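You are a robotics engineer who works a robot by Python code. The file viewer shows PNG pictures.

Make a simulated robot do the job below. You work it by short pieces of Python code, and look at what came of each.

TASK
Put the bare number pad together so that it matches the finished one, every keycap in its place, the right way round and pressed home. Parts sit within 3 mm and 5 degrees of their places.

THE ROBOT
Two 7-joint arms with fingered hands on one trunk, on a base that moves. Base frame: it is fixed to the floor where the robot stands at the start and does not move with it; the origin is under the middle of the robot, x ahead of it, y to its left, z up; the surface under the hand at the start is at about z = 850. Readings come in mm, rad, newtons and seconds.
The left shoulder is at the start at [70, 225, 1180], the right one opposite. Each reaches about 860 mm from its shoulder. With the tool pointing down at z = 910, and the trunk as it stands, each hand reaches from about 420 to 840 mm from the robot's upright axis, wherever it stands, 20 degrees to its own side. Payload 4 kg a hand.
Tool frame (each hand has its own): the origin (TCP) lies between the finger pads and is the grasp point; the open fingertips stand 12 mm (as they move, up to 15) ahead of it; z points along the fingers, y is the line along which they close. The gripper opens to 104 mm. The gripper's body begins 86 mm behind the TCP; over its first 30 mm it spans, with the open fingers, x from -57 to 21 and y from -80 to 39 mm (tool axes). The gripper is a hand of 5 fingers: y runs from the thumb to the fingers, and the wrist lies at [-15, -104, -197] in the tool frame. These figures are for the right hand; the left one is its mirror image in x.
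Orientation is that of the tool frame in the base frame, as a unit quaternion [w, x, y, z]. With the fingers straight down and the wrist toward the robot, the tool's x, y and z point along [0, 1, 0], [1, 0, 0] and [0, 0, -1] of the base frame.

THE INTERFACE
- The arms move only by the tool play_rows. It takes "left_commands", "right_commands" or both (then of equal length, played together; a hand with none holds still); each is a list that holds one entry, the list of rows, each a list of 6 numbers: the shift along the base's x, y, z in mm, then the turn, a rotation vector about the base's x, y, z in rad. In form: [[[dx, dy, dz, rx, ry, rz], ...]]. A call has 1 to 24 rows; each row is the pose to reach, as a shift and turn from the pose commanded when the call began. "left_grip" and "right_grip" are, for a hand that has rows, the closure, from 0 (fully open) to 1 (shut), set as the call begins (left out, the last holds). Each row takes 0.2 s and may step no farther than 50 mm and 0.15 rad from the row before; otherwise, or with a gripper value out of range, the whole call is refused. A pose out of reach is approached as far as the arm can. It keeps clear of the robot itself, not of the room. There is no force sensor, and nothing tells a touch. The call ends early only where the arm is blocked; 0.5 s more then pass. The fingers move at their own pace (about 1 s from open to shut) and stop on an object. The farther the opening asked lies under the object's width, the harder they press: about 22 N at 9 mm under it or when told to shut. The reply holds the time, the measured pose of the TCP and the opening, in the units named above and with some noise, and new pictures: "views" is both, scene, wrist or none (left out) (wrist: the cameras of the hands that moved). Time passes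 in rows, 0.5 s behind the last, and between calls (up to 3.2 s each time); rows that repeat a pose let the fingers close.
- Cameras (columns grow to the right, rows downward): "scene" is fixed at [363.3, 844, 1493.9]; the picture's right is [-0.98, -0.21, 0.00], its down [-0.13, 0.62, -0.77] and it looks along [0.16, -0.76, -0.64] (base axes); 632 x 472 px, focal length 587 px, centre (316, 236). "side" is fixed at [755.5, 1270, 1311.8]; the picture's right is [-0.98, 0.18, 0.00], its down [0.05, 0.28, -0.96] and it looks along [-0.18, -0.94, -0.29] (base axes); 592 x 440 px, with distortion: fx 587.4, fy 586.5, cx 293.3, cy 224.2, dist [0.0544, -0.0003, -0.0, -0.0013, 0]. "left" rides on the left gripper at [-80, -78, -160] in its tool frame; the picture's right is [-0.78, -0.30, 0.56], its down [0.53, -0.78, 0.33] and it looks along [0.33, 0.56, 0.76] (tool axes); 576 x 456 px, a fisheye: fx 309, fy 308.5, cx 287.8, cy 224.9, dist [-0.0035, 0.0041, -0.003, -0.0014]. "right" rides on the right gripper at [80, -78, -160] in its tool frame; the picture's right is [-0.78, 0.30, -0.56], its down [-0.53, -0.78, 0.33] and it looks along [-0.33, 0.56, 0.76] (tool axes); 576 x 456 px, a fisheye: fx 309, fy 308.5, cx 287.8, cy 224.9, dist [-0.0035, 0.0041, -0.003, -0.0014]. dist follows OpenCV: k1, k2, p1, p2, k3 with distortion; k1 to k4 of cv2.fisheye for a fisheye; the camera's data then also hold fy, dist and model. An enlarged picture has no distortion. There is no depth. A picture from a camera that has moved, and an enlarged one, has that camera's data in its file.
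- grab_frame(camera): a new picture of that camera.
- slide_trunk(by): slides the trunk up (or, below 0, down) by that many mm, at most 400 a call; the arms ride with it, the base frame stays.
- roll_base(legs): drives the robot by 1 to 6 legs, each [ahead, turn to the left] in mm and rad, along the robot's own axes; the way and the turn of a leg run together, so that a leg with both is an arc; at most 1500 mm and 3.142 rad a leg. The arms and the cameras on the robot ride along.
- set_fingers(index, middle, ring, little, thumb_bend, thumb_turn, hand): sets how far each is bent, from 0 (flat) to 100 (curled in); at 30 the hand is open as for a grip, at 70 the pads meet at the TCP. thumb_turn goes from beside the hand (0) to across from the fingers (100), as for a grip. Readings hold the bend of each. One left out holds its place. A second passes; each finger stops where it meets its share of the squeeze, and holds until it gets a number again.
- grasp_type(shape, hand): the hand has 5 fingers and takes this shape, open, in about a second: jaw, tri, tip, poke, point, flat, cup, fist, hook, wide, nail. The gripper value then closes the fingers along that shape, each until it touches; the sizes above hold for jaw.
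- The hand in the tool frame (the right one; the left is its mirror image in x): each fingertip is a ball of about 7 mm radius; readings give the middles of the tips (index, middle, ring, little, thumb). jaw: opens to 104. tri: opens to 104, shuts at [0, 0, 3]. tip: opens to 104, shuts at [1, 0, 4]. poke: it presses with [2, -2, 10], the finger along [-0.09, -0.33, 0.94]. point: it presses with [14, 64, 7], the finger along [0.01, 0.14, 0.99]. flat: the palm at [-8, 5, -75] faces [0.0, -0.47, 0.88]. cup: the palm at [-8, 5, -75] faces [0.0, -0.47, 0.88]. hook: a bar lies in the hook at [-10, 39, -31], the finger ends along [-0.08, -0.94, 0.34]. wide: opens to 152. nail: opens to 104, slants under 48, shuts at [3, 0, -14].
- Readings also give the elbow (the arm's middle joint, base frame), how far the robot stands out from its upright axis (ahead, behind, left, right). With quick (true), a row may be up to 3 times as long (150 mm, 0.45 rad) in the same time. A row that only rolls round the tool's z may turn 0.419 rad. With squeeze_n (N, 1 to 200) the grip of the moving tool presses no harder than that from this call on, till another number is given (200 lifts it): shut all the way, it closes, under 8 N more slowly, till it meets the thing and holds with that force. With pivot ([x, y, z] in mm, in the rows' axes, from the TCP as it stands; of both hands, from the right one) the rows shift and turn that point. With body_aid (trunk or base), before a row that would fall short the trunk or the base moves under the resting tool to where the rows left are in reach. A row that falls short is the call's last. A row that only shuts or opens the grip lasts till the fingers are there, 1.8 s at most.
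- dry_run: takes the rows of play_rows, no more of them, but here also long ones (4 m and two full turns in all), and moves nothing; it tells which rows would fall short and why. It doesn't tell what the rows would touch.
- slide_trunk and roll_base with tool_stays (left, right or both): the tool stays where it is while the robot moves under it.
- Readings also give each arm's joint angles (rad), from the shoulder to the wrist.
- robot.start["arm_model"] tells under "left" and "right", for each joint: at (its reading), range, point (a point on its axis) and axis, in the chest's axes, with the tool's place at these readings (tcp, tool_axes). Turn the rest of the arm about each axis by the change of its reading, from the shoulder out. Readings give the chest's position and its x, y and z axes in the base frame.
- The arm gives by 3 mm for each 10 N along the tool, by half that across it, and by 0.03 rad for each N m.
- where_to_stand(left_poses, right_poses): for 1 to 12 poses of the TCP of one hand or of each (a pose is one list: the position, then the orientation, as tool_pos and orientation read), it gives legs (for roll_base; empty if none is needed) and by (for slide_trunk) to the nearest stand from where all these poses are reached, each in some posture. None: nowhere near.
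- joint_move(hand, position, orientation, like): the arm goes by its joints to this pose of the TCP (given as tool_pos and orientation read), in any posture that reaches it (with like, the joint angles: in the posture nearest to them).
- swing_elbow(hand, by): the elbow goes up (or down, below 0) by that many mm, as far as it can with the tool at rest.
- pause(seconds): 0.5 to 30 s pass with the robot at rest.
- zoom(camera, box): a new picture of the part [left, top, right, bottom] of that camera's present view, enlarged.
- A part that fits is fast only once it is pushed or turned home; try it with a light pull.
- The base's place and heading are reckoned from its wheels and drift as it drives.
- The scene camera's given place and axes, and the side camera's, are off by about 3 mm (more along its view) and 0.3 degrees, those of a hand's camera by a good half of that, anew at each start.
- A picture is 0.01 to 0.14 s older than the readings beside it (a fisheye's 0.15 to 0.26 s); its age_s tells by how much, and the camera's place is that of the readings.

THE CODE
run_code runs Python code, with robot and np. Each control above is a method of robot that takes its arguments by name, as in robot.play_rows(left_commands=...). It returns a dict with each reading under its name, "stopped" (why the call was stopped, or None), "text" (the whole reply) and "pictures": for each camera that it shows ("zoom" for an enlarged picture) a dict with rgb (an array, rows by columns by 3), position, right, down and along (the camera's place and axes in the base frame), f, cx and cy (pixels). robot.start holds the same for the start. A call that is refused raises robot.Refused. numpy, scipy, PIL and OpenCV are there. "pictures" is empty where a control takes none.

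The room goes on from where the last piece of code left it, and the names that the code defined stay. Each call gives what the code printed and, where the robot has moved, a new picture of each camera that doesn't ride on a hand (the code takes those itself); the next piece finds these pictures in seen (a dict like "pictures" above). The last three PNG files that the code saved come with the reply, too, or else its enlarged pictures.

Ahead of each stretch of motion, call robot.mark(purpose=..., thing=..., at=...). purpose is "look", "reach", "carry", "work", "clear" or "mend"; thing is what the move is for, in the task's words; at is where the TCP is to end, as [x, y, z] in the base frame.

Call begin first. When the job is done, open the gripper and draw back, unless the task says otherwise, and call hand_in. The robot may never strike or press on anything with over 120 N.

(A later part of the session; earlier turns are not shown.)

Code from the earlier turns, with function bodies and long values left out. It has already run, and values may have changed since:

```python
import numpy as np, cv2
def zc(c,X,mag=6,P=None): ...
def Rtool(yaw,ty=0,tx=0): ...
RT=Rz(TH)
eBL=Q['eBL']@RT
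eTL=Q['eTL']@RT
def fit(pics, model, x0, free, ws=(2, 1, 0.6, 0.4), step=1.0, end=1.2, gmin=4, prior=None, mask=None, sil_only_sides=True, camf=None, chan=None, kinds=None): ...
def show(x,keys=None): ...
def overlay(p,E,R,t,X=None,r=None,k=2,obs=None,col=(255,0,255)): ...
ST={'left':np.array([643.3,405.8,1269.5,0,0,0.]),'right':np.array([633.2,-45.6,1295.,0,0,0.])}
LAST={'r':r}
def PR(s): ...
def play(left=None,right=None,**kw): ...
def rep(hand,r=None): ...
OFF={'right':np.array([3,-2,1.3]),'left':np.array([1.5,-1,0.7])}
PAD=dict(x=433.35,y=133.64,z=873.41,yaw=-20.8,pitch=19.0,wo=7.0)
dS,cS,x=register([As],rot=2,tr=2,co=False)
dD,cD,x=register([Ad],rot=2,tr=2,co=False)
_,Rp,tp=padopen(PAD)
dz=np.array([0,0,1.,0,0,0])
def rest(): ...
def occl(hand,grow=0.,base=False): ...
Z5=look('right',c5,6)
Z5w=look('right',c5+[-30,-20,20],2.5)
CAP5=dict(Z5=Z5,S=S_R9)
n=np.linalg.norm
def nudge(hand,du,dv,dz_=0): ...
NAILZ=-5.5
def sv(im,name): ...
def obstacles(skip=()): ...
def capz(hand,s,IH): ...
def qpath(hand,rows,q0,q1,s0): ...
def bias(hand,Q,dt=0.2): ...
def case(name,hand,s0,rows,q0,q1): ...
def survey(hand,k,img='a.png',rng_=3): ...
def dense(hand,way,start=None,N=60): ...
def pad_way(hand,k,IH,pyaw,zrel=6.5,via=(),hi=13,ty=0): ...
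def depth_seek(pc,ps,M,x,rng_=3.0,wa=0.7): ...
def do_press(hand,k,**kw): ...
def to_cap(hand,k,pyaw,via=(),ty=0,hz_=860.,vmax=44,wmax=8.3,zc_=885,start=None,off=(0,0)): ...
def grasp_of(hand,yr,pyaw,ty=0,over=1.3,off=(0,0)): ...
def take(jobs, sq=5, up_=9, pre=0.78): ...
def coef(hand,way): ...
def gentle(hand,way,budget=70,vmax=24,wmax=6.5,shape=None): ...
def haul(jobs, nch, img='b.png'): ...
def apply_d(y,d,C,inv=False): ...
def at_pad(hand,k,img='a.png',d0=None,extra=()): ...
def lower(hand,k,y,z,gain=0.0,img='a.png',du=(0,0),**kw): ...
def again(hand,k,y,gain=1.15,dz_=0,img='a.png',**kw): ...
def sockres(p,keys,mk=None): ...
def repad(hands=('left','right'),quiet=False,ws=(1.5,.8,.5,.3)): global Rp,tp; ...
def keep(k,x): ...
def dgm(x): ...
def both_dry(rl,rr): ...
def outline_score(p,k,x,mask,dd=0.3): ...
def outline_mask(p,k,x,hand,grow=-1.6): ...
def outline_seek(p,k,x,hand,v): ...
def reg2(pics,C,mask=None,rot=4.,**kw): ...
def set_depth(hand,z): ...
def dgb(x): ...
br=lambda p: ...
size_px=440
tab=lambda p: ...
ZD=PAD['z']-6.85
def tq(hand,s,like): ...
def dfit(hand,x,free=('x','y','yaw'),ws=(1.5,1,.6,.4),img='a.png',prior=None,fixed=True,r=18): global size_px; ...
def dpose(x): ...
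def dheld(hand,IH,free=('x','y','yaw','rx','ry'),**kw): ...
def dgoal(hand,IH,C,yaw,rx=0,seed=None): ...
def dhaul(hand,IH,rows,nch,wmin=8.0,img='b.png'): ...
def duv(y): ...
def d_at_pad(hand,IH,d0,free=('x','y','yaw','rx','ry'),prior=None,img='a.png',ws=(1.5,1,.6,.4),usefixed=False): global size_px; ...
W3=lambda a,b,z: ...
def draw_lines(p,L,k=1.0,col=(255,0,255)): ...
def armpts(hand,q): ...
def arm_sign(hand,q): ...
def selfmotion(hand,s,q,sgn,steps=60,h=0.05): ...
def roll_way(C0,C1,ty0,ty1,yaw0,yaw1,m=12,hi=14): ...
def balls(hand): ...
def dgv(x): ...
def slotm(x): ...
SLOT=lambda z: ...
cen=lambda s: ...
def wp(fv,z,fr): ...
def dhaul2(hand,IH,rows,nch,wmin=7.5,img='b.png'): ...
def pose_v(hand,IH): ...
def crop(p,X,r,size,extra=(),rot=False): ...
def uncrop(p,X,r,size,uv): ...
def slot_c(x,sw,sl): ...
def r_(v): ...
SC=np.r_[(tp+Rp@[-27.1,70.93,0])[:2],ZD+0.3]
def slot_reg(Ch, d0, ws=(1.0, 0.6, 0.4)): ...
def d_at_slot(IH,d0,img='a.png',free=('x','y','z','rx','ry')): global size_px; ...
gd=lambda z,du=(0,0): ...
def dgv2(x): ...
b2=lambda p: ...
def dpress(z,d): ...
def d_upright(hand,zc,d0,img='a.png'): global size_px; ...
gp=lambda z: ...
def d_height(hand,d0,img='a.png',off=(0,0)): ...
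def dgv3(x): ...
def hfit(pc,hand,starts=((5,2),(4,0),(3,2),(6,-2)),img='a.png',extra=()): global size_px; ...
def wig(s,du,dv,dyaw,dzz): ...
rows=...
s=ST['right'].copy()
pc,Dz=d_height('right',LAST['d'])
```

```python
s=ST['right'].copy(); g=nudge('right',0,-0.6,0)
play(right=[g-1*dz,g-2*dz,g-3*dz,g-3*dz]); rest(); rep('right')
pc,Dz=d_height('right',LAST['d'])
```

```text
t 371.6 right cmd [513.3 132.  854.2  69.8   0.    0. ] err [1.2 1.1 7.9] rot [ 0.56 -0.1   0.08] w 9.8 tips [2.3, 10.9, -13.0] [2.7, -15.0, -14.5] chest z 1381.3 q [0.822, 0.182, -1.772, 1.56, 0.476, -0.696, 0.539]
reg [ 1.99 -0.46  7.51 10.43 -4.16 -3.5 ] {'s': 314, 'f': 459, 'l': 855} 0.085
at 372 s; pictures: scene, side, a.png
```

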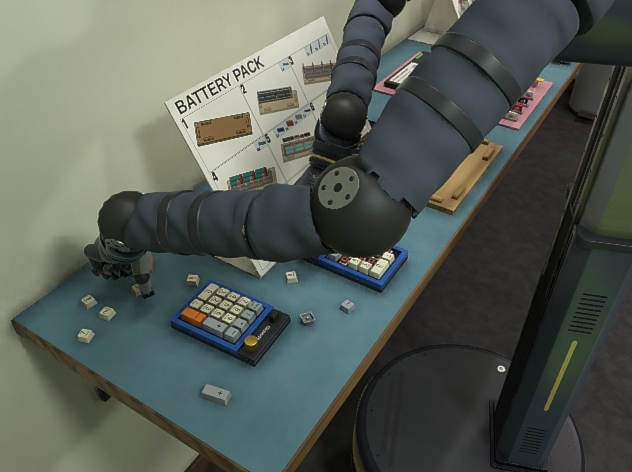

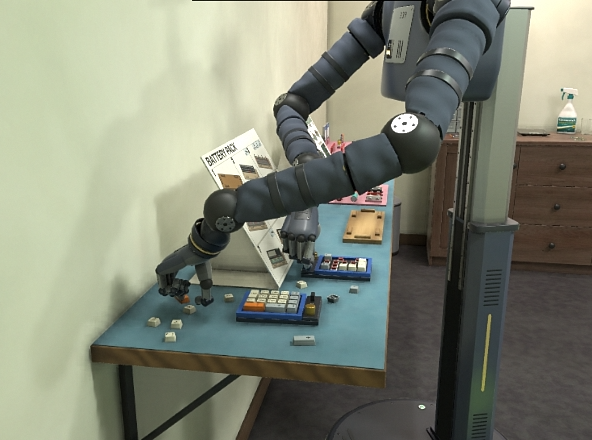

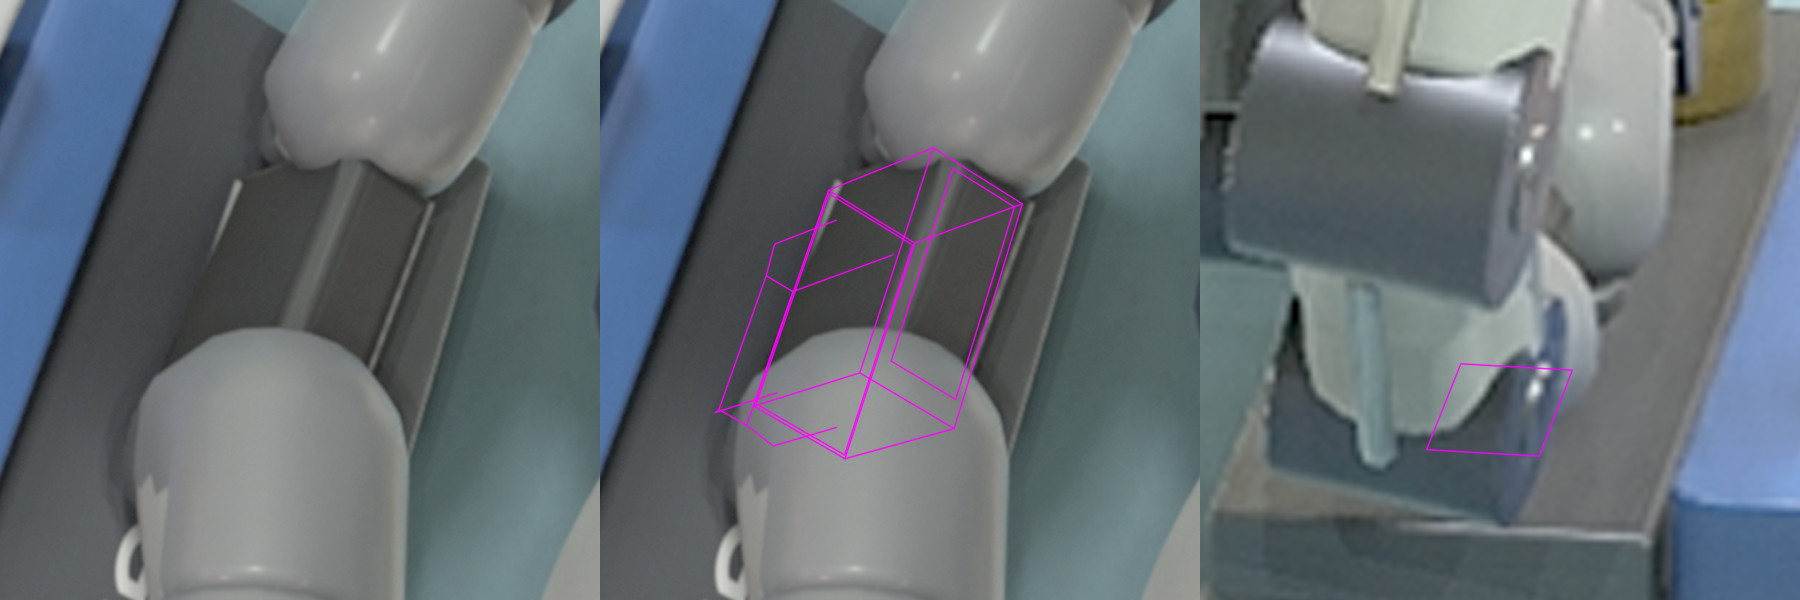

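```python
s=ST['right'].copy()
robot.mark(purpose='clear',thing='dongle',at=[float(v) for v in (s+22*dz)[:3]])
play(right=[s+3*dz,s+6*dz]); play(right=[s+7*dz,s+8*dz,s+10*dz,s+15*dz,s+22*dz],right_grip=0.72); rest(); rep('right')
pc,Dz=d_height('right',np.r_[1.3,-1.2,0,5,-4,-5],img='b.png')
mk=occl('right'); y=fit([pc,Dz],dgv2,dict(x=SC[0],y=SC[1],z=SC[2]+6.9,yaw=PAD['yaw']+180,rx=0,ry=0),['x','y','z','yaw','rx','ry'],mask=lambda pc,W,K,x:mk(pc,W,K,x)&(W[:,2]>SC[2]-.1),ws=(.8,.5,.35),step=.5,end=.5,gmin=1.5,prior={'rx':(0,2),'ry':(0,2),'x':(SC[0],.4),'y':(SC[1],.4)}); o=y.pop('_obs')
E,R,t=dgv2(y); print(show(y,['yaw','rx','ry','_rms','_n']),'pad yaw',round(PAD['yaw']+180,1),'top off',(Rp.T@(t+R@[0,0,6]-SC)).round(2))
size_px=700; X=SC+[0,0,7]; sv(np.hstack([overlay(br(p),E,R,t,X=X,r=16,obs=o[i]) for i,p in enumerate((pc,Dz))]),'a.png'); size_px=440
```

```text
t 374.2 right cmd [513.3 132.  876.2  69.8   0.    0. ] err [ 0.6 -0.3 -1.5] rot [ 0.11 -0.02 -0.05] w 29.9 tips [2.8, 21.6, -14.0] [2.3, -23.7, -15.5] chest z 1382.7 q [0.853, 0.192, -1.777, 1.607, 0.49, -0.731, 0.56]
reg [ 2.32 -1.92 -0.15  4.54 -2.78 -3.67] {'s': 351, 'f': 601, 'l': 1021} 0.097
{'yaw': 155.56, 'rx': 1.18, 'ry': 0.8, '_rms': 0.09, '_n': [197, 43]} pad yaw 159.8 top off [-0.71  0.19 12.62]
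at 374 s; pictures: scene, side, b.png, a.png
```

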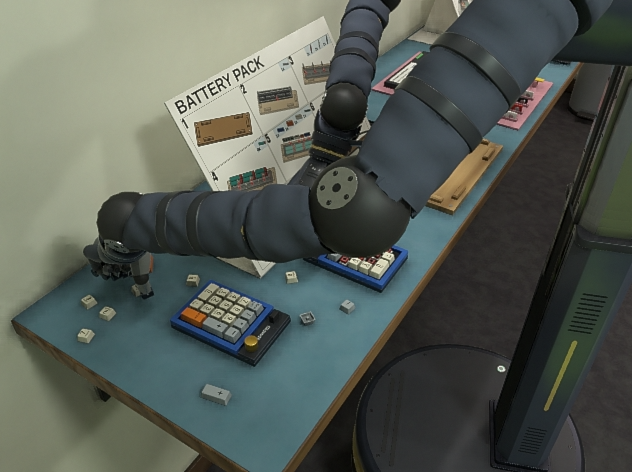

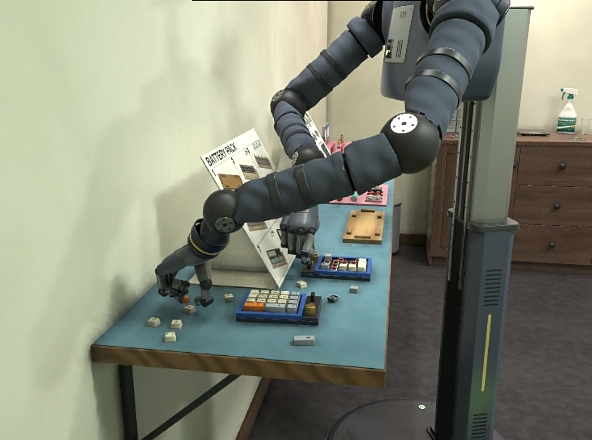

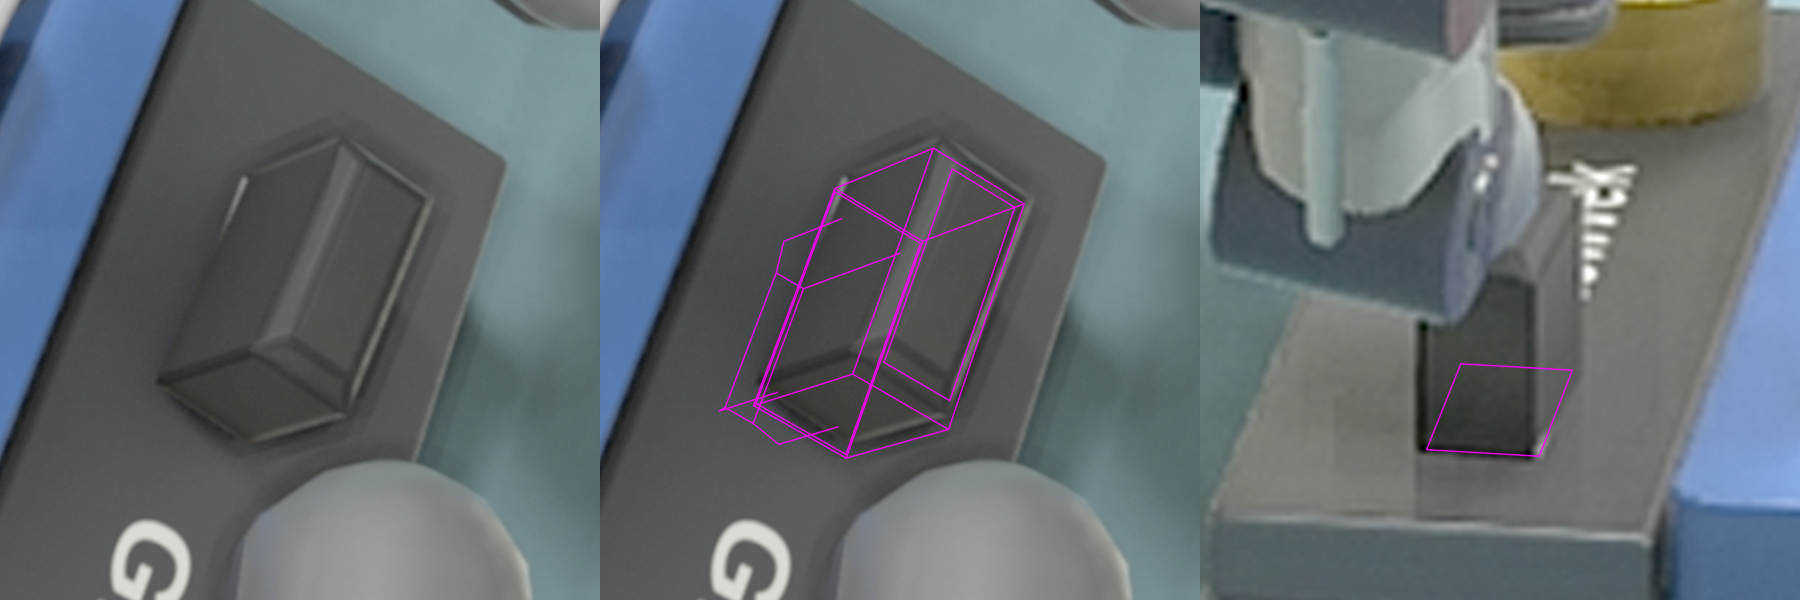

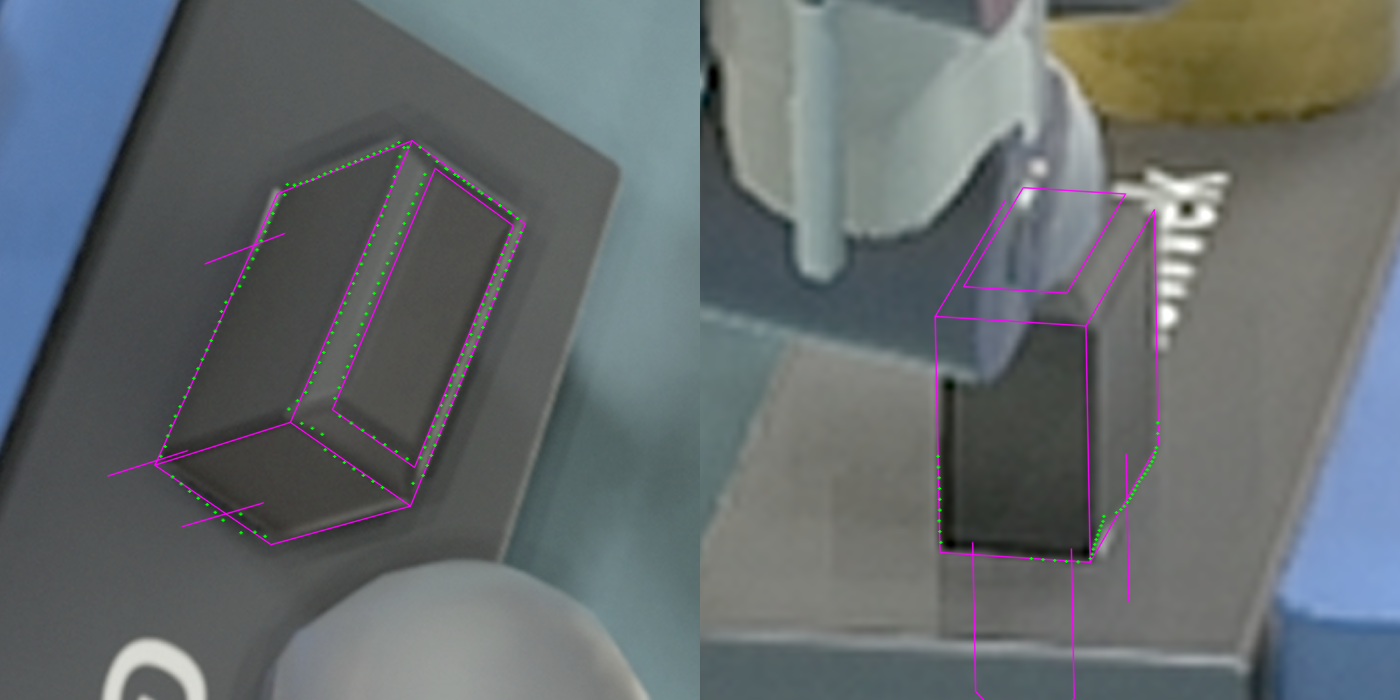

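```python
d=LAST['d'][:3].copy(); Rr=Rtool(PAD['yaw']+94)
g=np.r_[np.r_[SC[:2],SC[2]+4.5]+Rp@[-0.5,0,0]-Rr@[2.8,-1.6,NAILZ]+OFF['right']-d,PAD['yaw']+94,0,0]; print((g-ST['right']).round(1))
robot.mark(purpose='mend',thing='dongle',at=[float(v) for v in g[:3]])
play(right=[g+7*dz,g+2*dz,g],right_grip=0.78); play(right=[g],right_grip=1.0,squeeze_n=14); rest(); rep('right')
def dyaw_fit(img='a.png',y0=-2):
    global size_px
    pc,Dz=d_height('right',LAST['d'],img='b.png'); mk=occl('right'); 
    y=fit([pc,Dz],dgv2,dict(x=SC[0],y=SC[1],z=SC[2]+6.6,yaw=PAD['yaw']+180+y0,rx=0,ry=0),['x','y','yaw','rx','ry'],mask=lambda pc,W,K,x:mk(pc,W,K,x)&(W[:,2]>SC[2]-.1),ws=(.8,.5,.35),step=.5,end=.5,gmin=1.5,prior={'rx':(0,2),'ry':(0,2),'x':(SC[0],.4),'y':(SC[1],.4)}); o=y.pop('_obs')
    E,R,t=dgv2(y); print(show(y,['rx','ry','_rms','_n']),'turn',round(y['yaw']-PAD['yaw']-180,1),'top off',(Rp.T@(t+R@[0,0,6]-SC)).round(2))
    size_px=700; X=SC+[0,0,7]; sv(np.hstack([overlay(br(p),E,R,t,X=X,r=16,obs=o[i]) for i,p in enumerate((pc,Dz))]),img); size_px=440; return y
y=dyaw_fit()
```

```text
[ -0.1   1.7 -12.1   4.    0.    0. ]
t 377.2 right cmd [513.3 133.6 864.1  73.8   0.    0. ] err [-0.6 -0.7  0.5] rot [ 0.11 -0.02 -0.1 ] w 10.2 tips [3.0, 11.8, -12.7] [1.3, -13.8, -14.4] chest z 1384.2 q [0.873, 0.175, -1.815, 1.559, 0.553, -0.661, 0.482]
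reg [ 0.69 -2.38  0.46  5.07 -3.38 -4.94] {'s': 336, 'f': 513, 'l': 1004} 0.101
{'rx': 0.17, 'ry': -2.58, '_rms': 0.09, '_n': [101, 0]} turn -1.5 top off [-0.36  0.16 12.59]
at 377 s; pictures: scene, side, b.png, a.png
```

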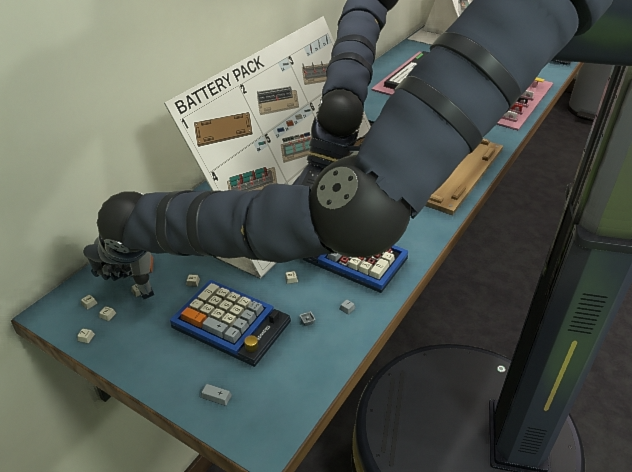

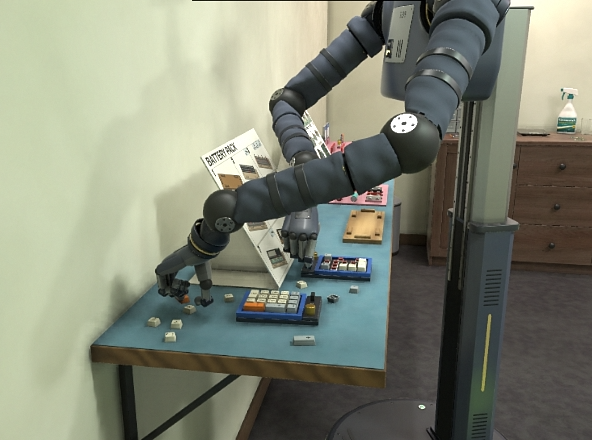

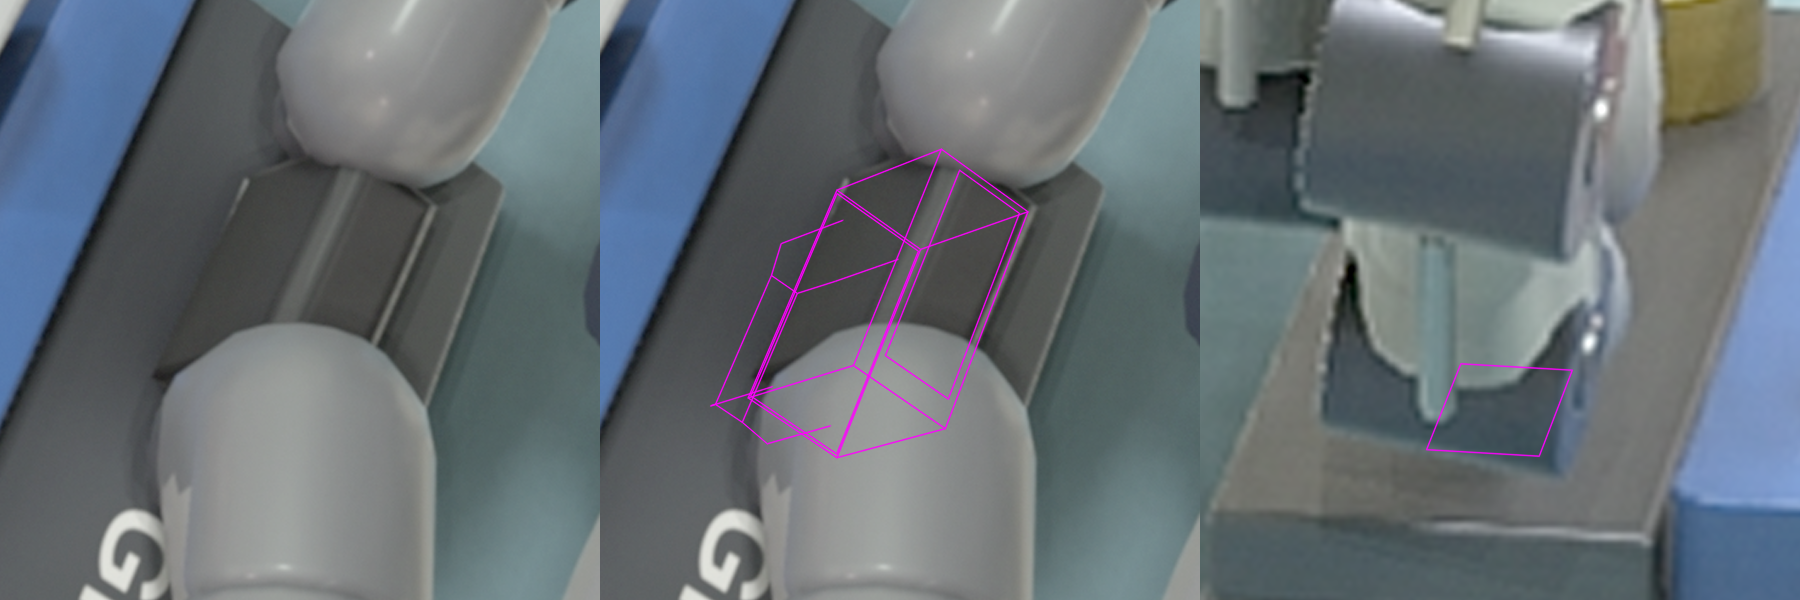

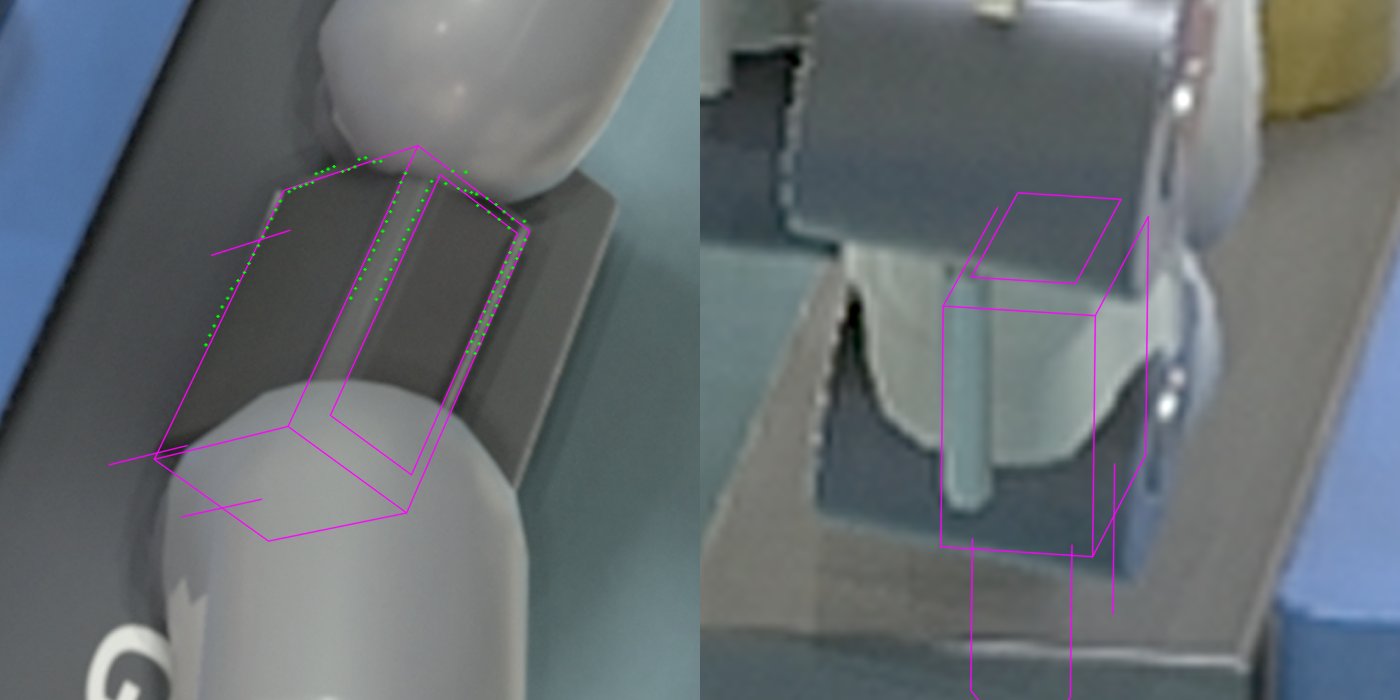

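```python
s=ST['right'].copy(); c=PR(s)[0]+PR(s)[1]@[2.5,-1.2,NAILZ]
tw_=lambda a,z:np.r_[c-Rtool(s[3]+a)@[2.5,-1.2,NAILZ]+[0,0,z],s[3]+a,0,0]
play(right=[tw_(1.5,-1),tw_(3,-1.5),tw_(4.5,-2)]); rest(); rep('right'); repad()
SC=np.r_[(tp+Rp@[-27.4,70.93,0])[:2],ZD+0.3]
y=dyaw_fit(y0=0)
```

```text
t 378.7 right cmd [513.2 133.8 862.1  78.3   0.    0. ] err [-0.1 -0.4  2.1] rot [ 0.22 -0.14 -0.09] w 10.4 tips [2.8, 11.2, -13.1] [3.2, -13.7, -15.3] chest z 1382.9 q [0.918, 0.162, -1.861, 1.536, 0.646, -0.6, 0.391]
pad moved [-0.    0.04  0.03] {'s': 214, 'f': 688, 'l': 519} 0.054
reg [ 1.21 -2.3   2.21  6.7  -3.89 -6.19] {'s': 332, 'f': 485, 'l': 926} 0.086
{'rx': 2.22, 'ry': -0.5, '_rms': 0.06, '_n': [93, 0]} turn 2.0 top off [-0.43  0.51 12.6 ]
at 379 s; pictures: scene, side, b.png, a.png
```

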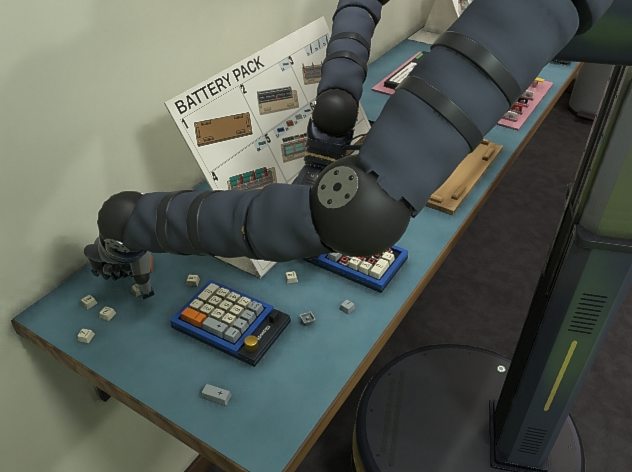

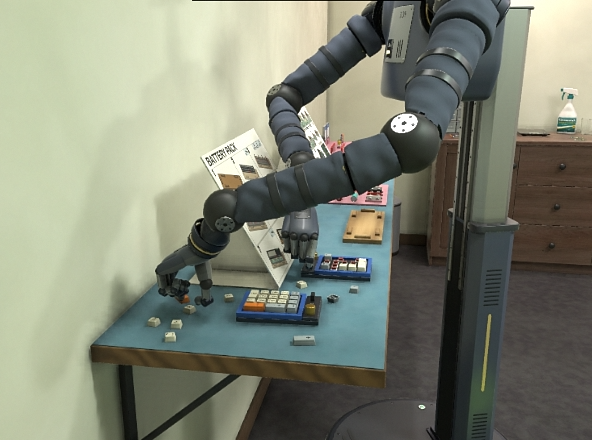

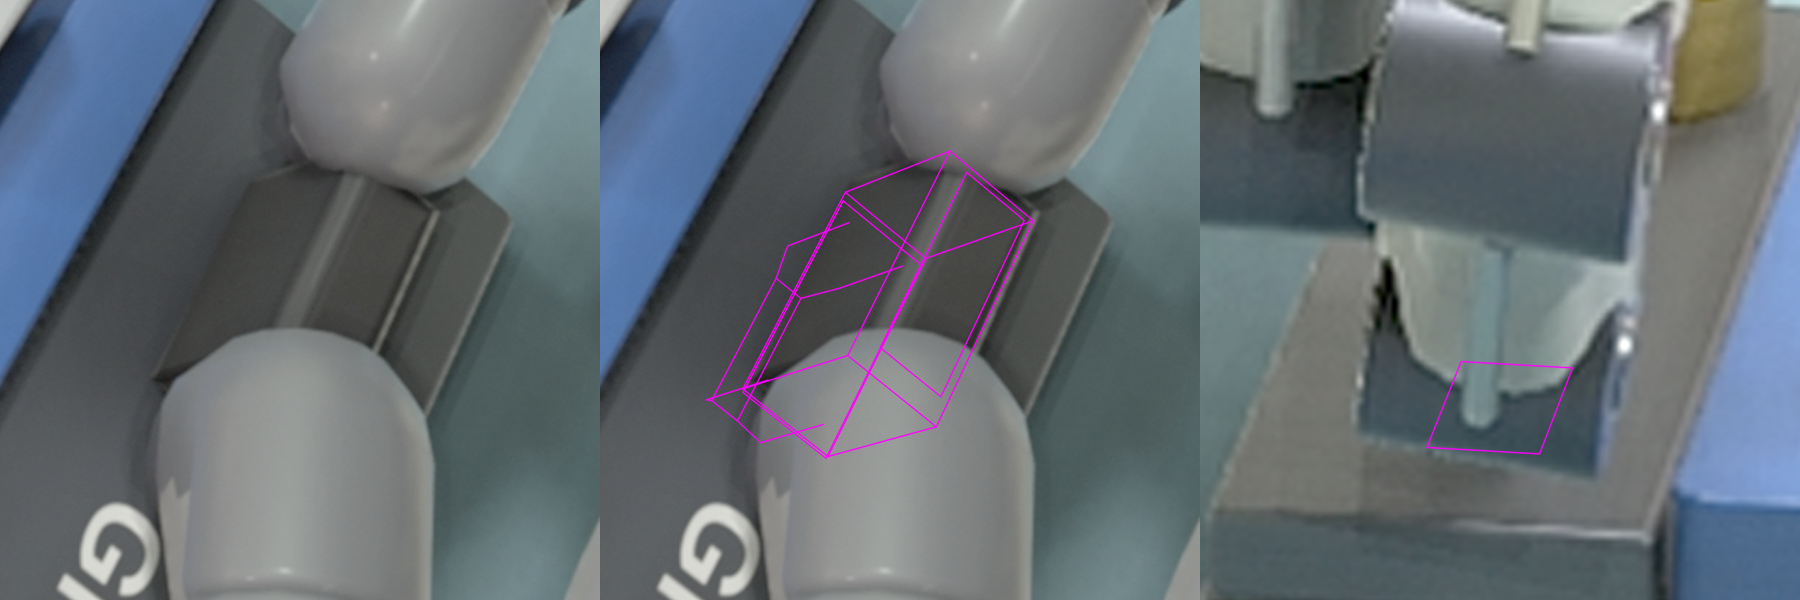

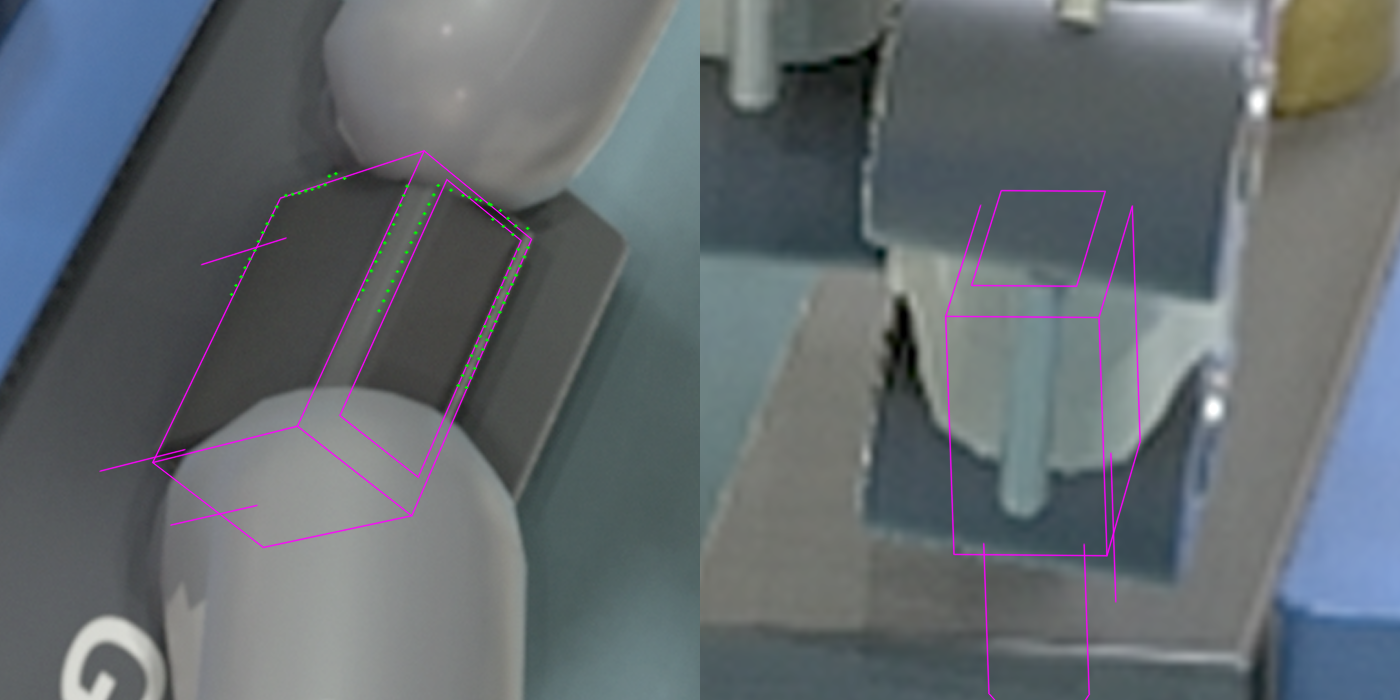

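```python
g=tw_(2.7,-1.5); play(right=[g,g])
robot.mark(purpose='clear',thing='dongle',at=[float(v) for v in (g+20*dz)[:3]])
play(right=[g+1*dz,g+2*dz,g+4*dz,g+11*dz,g+20*dz],right_grip=0.72); rest(); rep('right')
LAST['d']=np.r_[1.8,-2.0,0,5,-3,-5]; y=dyaw_fit(y0=0)
```

```text
t 381.1 right cmd [513.2 133.7 882.6  76.5   0.    0. ] err [ 0.2 -1.  -0.4] rot [ 0.21 -0.14  0.2 ] w 29.3 tips [1.6, 22.9, -13.1] [1.9, -23.3, -15.0] chest z 1382.8 q [0.923, 0.182, -1.826, 1.6, 0.621, -0.663, 0.431]
reg [ 1.13 -1.68 -0.5   6.17 -4.16 -0.72] {'s': 372, 'f': 595, 'l': 1047} 0.097
{'rx': 2.03, 'ry': 0.64, '_rms': 0.09, '_n': [188, 60]} turn 1.5 top off [-0.62  0.49 12.6 ]
at 381 s; pictures: scene, side, b.png, a.png
```

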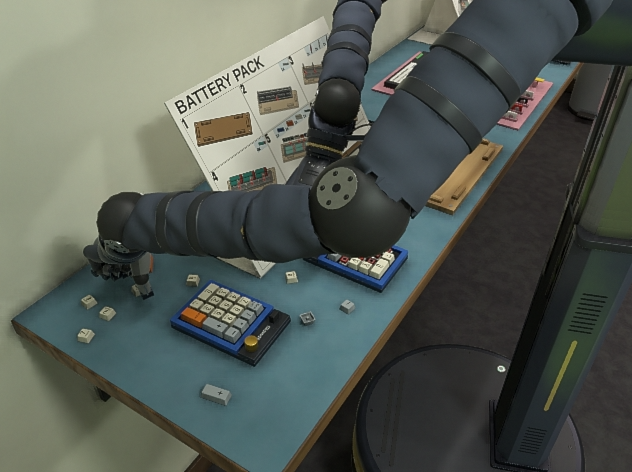

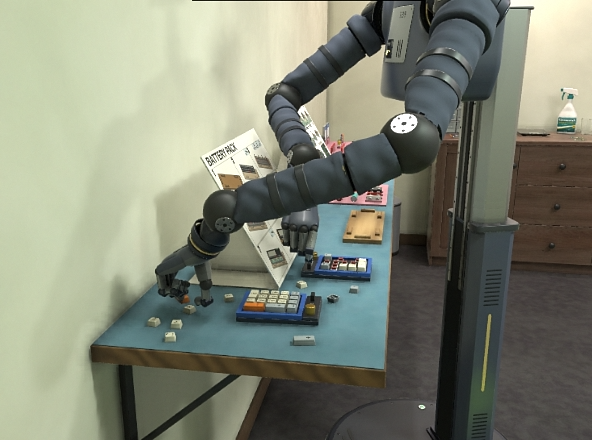

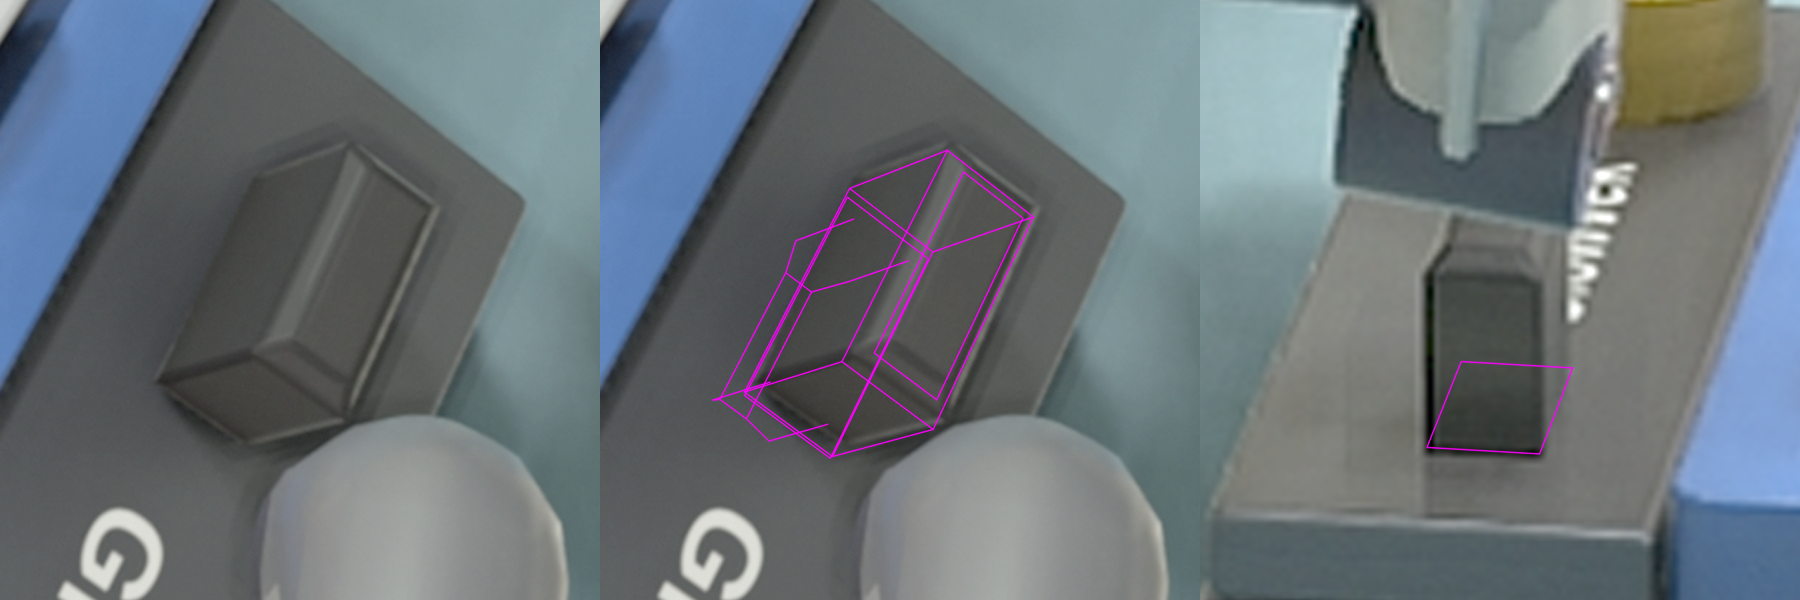

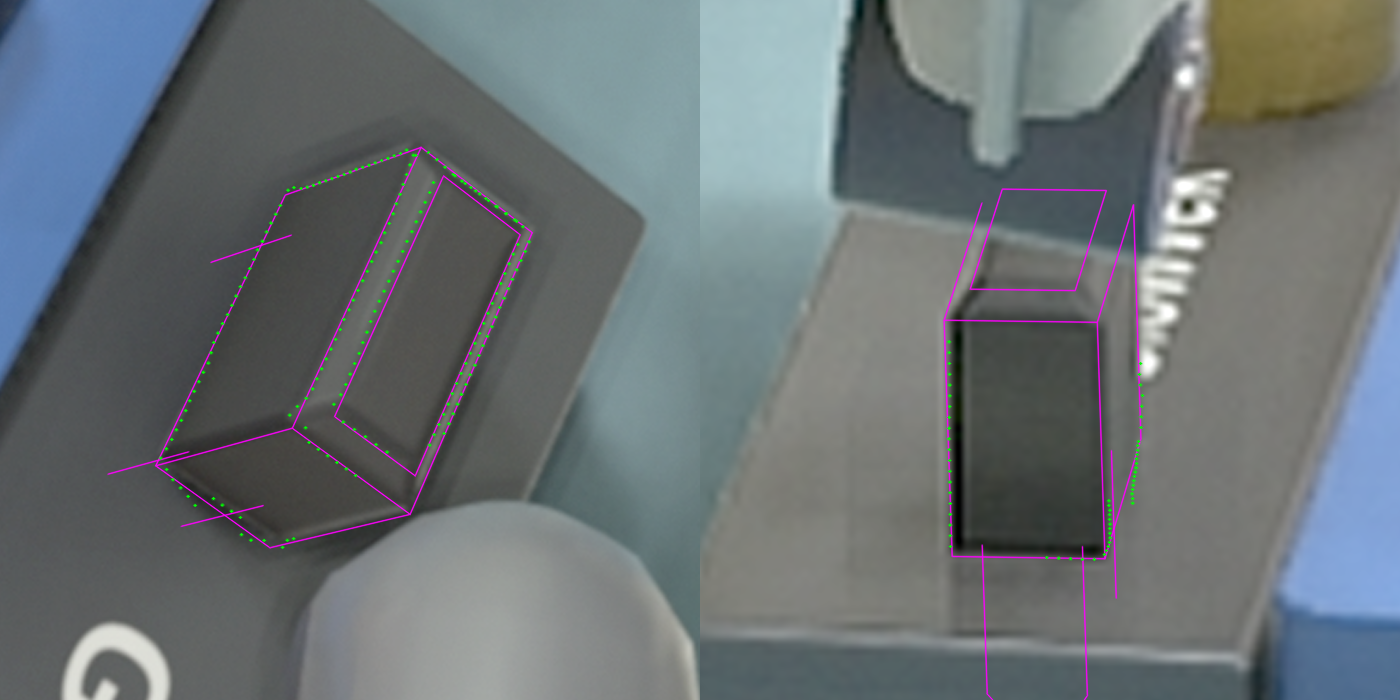

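```python
_obs0=obstacles
def obstacles(skip=()):
    O=_obs0(skip); O['pad dongle']=(np.r_[SC[:2],0],Rp,7.5,3.5,879.5); return {k:v for k,v in O.items() if k not in skip}
X5=W3(700,71,856); A=cD(zc('side',W3(660,150,920),3.2)); B=cD(zc('side',X5,6)); C=cS(zc('scene',W3(660,200,880),3.5))
L5=[(W3(730,-200,851),W3(730,400,851)),(W3(675,-11,854),W3(675,400,854)),(W3(666,74,854),W3(600,74,1040)),(W3(666,320,854),W3(600,320,1040))]
sv(np.hstack([draw_lines(br(p),L5,640/p['rgb'].shape[0]) for p in (A,B,C)]),'a.png')
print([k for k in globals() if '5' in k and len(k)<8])
```

```text
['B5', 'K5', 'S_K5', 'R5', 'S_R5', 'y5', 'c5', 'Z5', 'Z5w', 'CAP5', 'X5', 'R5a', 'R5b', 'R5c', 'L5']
at 381 s; pictures: a.png
```

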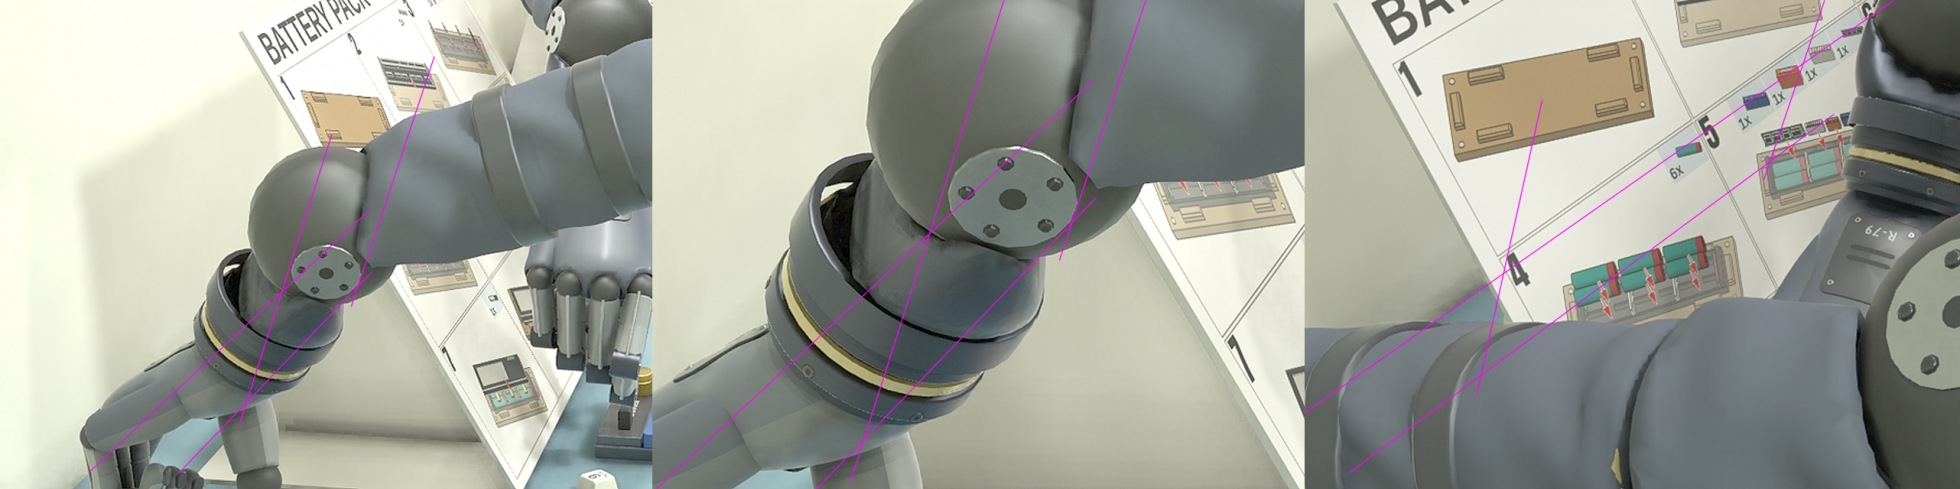

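```python
print(CAP5 if len(str(CAP5))<400 else {k:v for k,v in CAP5.items() if k!='_obs'}); print(tab(Z5['position']),Z5['position'],Z5['rgb'].shape,Z5w['rgb'].shape)
L5=[(W3(730,-200,851),W3(730,400,851)),(W3(675,-11,854),W3(675,400,854)),(W3(475,-11,854),W3(675,-11,854)),(W3(666,74,854),W3(600,74,1040)),(W3(eBL[0],-13,857),W3(eTL[0],-13,1114))]
sv(np.hstack([draw_lines(br(p),L5,900/p['rgb'].shape[0]) for p in (Z5w,Z5)]),'a.png')
```

```text
{'Z5': {'position': array([ 366.26520273, -281.87360159, 1040.30996971]), 'right': array([ 0.33951993, -0.76018748,  0.5539325 ]), 'down': array([-0.74727599, -0.57565201, -0.3319689 ]), 'along': array([ 0.57123096, -0.3012304 , -0.76351518]), 'f': 1364.3, 'cx': 625.2, 'cy': 1291.4, 'age_s': 0.233, 'rgb': array([[[127, 123, 103],
        [129, 122, 104],
        [130, 122, 103],
        ...,
        [176, 174, 149],
        [176, 173, 148],
        [176, 172, 147]],

       [[127, 122, 103],
        [129, 122, 103],
        [129, 122, 103],
        ...,
        [176, 173, 148],
        [176, 172, 148],
        [176, 172, 148]],

       [[125, 121, 101],
        [129, 124, 104],
        [130, 124, 104],
        ...,
        [174, 171, 146],
        [175, 172, 147],
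        [175, 172, 147]],

       ...,

       [[192, 184, 162],
        [193, 186, 164],
        [192, 184, 163],
        ...,
        [100, 132, 138],
        [100, 132, 139],
        [103, 135, 142]],

       [[192, 184, 163],
        [191, 184, 163],
        [192, 185, 163],
        ...,
        [ 99, 132, 137],
        [101, 133, 139],
        [105, 137, 143]],

       [[190, 183, 161],
        [192, 186, 163],
        [191, 184, 162],
        ...,
        [100, 133, 138],
        [103, 135, 140],
        [105, 137, 143]]], shape=(576, 576, 3), dtype=uint8)}, 'S': array([ 446.44133349, -362.32846241,  882.        ,    3.        ,    0.        ,    0.        ])}
[ 443.6 -129.6] [ 366.26520273 -281.87360159 1040.30996971] (576, 576, 3) (576, 576, 3)
at 381 s; pictures: a.png
```

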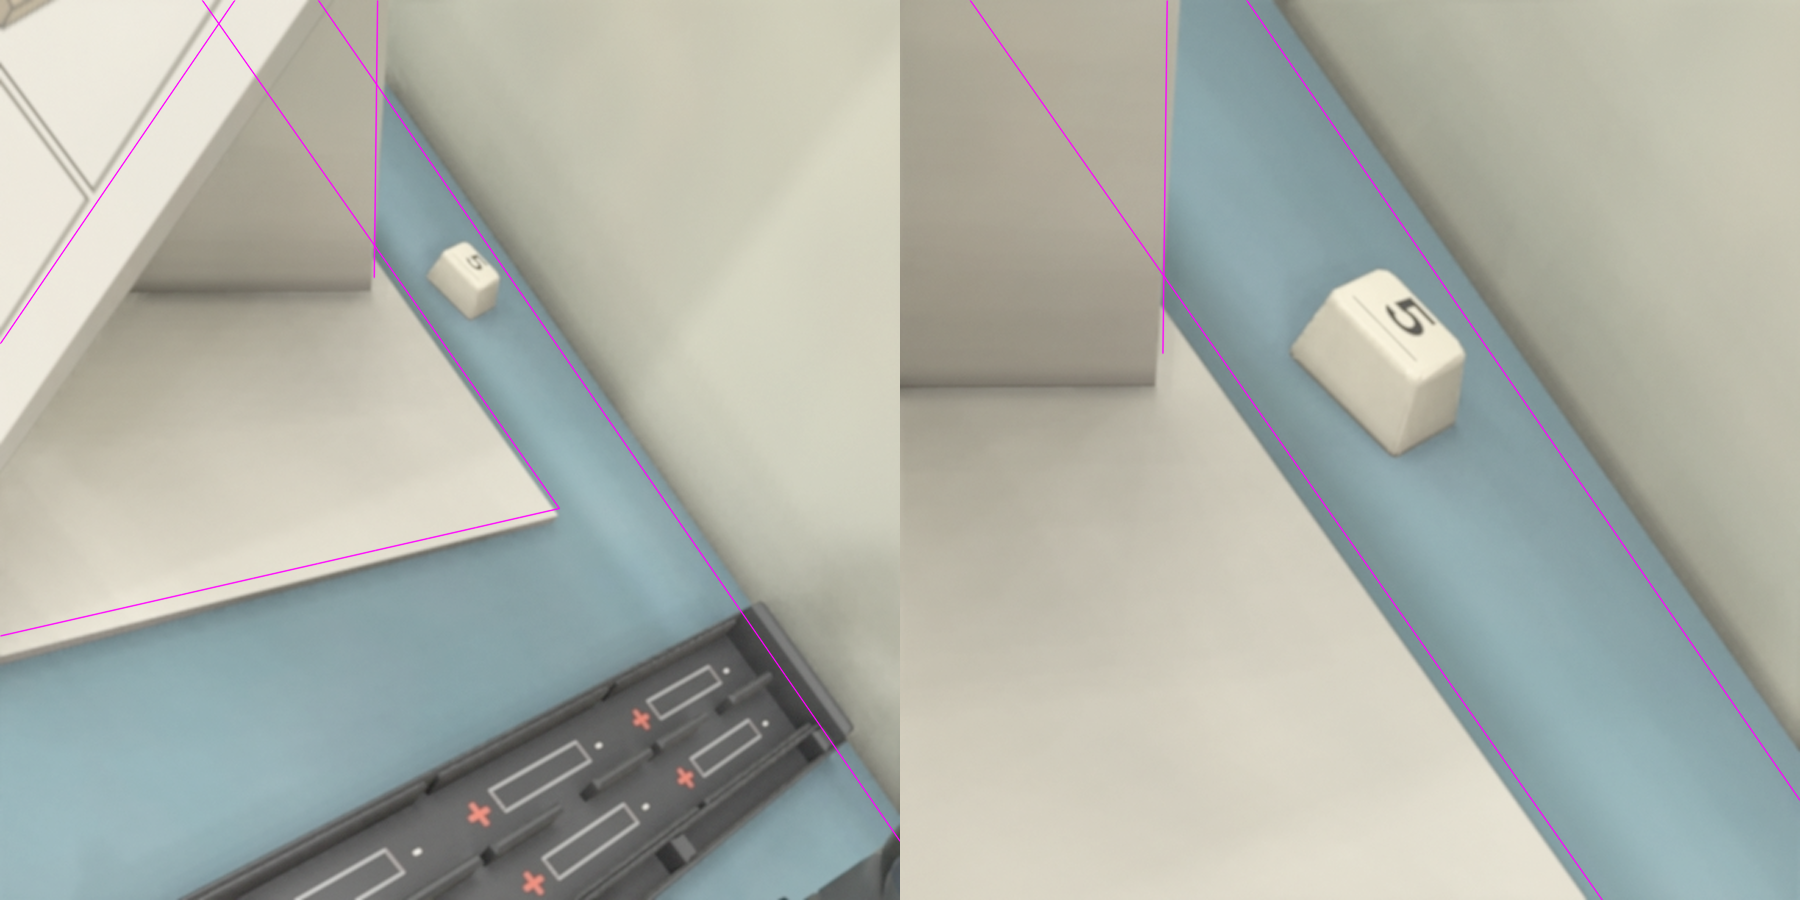

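```python
def ray_(p,uv,k=900/576):
    u,v=(np.array(uv,float)+.5)/k-.5; r=np.array(p['along'])+np.array(p['right'])*(u-p['cx'])/p['f']+np.array(p['down'])*(v-p['cy'])/p['f']; return r/n(r)
def onz(p,uv,z): r=ray_(p,uv); X=p['position']+r*(z-p['position'][2])/r[2]; return (X@RT).round(1)
def onplane(p,uv,P0,N):
    r=ray_(p,uv)@RT; o=p['position']@RT; return (o+r*((np.array(P0)-o)@N)/(r@N)).round(1)
print('strut',onz(Z5w,(371,290),853.5),onz(Z5w,(132,292),853.5),onz(Z5,(255,386),853.5))
print('plate',onz(Z5w,(558,514),853.5),onz(Z5w,(0,655),853.5),onz(Z5,(265,312),853.5))
print('edge',onz(Z5w,(392,92),851),onz(Z5w,(748,603),851),onz(Z5w,(897,815),851),onz(Z5,(372,0),851),onz(Z5,(899,748),851))
print('cap',onz(Z5,(392,352),851),onz(Z5,(494,457),851),onz(Z5,(557,425),851))
Nb=np.array([eTL[2]-eBL[2],0,-(eTL[0]-eBL[0])]); Nb/=n(Nb)
print('board',[onplane(Z5w,q,eBL,Nb) for q in ((0,440),(305,0))])
bs=onz(Z5w,(371,290),853.5)[1]; print('strut rear edge',[onplane(Z5w,q,[0,bs,0],np.array([0,1.,0])) for q in ((380,150),(388,5))])
print('tray',[onz(Z5w,q,z) for q,z in (((765,602),873),((853,728),873),((180,897),862),((600,690),862))])
```

```text
strut [662.1  70.  853.5] [587.7  69.  853.5] [661.8  69.7 853.5]
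plate [673.5 -12.5 853.5] [507.6 -14.6 853.5] [671.7  80.7 853.5]
edge [735.2 153.7 851. ] [736.8 -61.2 851. ] [ 738.3 -157.7  851. ] [735.4 138.1 851. ] [737.6   9.2 851. ]
cap [691.7  77.8 851. ] [696.9  61.2 851. ] [713.1  66.2 851. ]
board [array([505.3, -20.7, 914.5]), array([540.6, -19.8, 974.7])]
strut rear edge [array([650.5,  70. , 893.2]), array([641.2,  70. , 924. ])]
tray [array([711.3, -71.1, 873. ]), array([ 711.9, -122.1,  873. ]), array([503.8, -75.7, 862. ]), array([633.2, -72. , 862. ])]
at 381 s; pictures: none, as the robot has not moved
```

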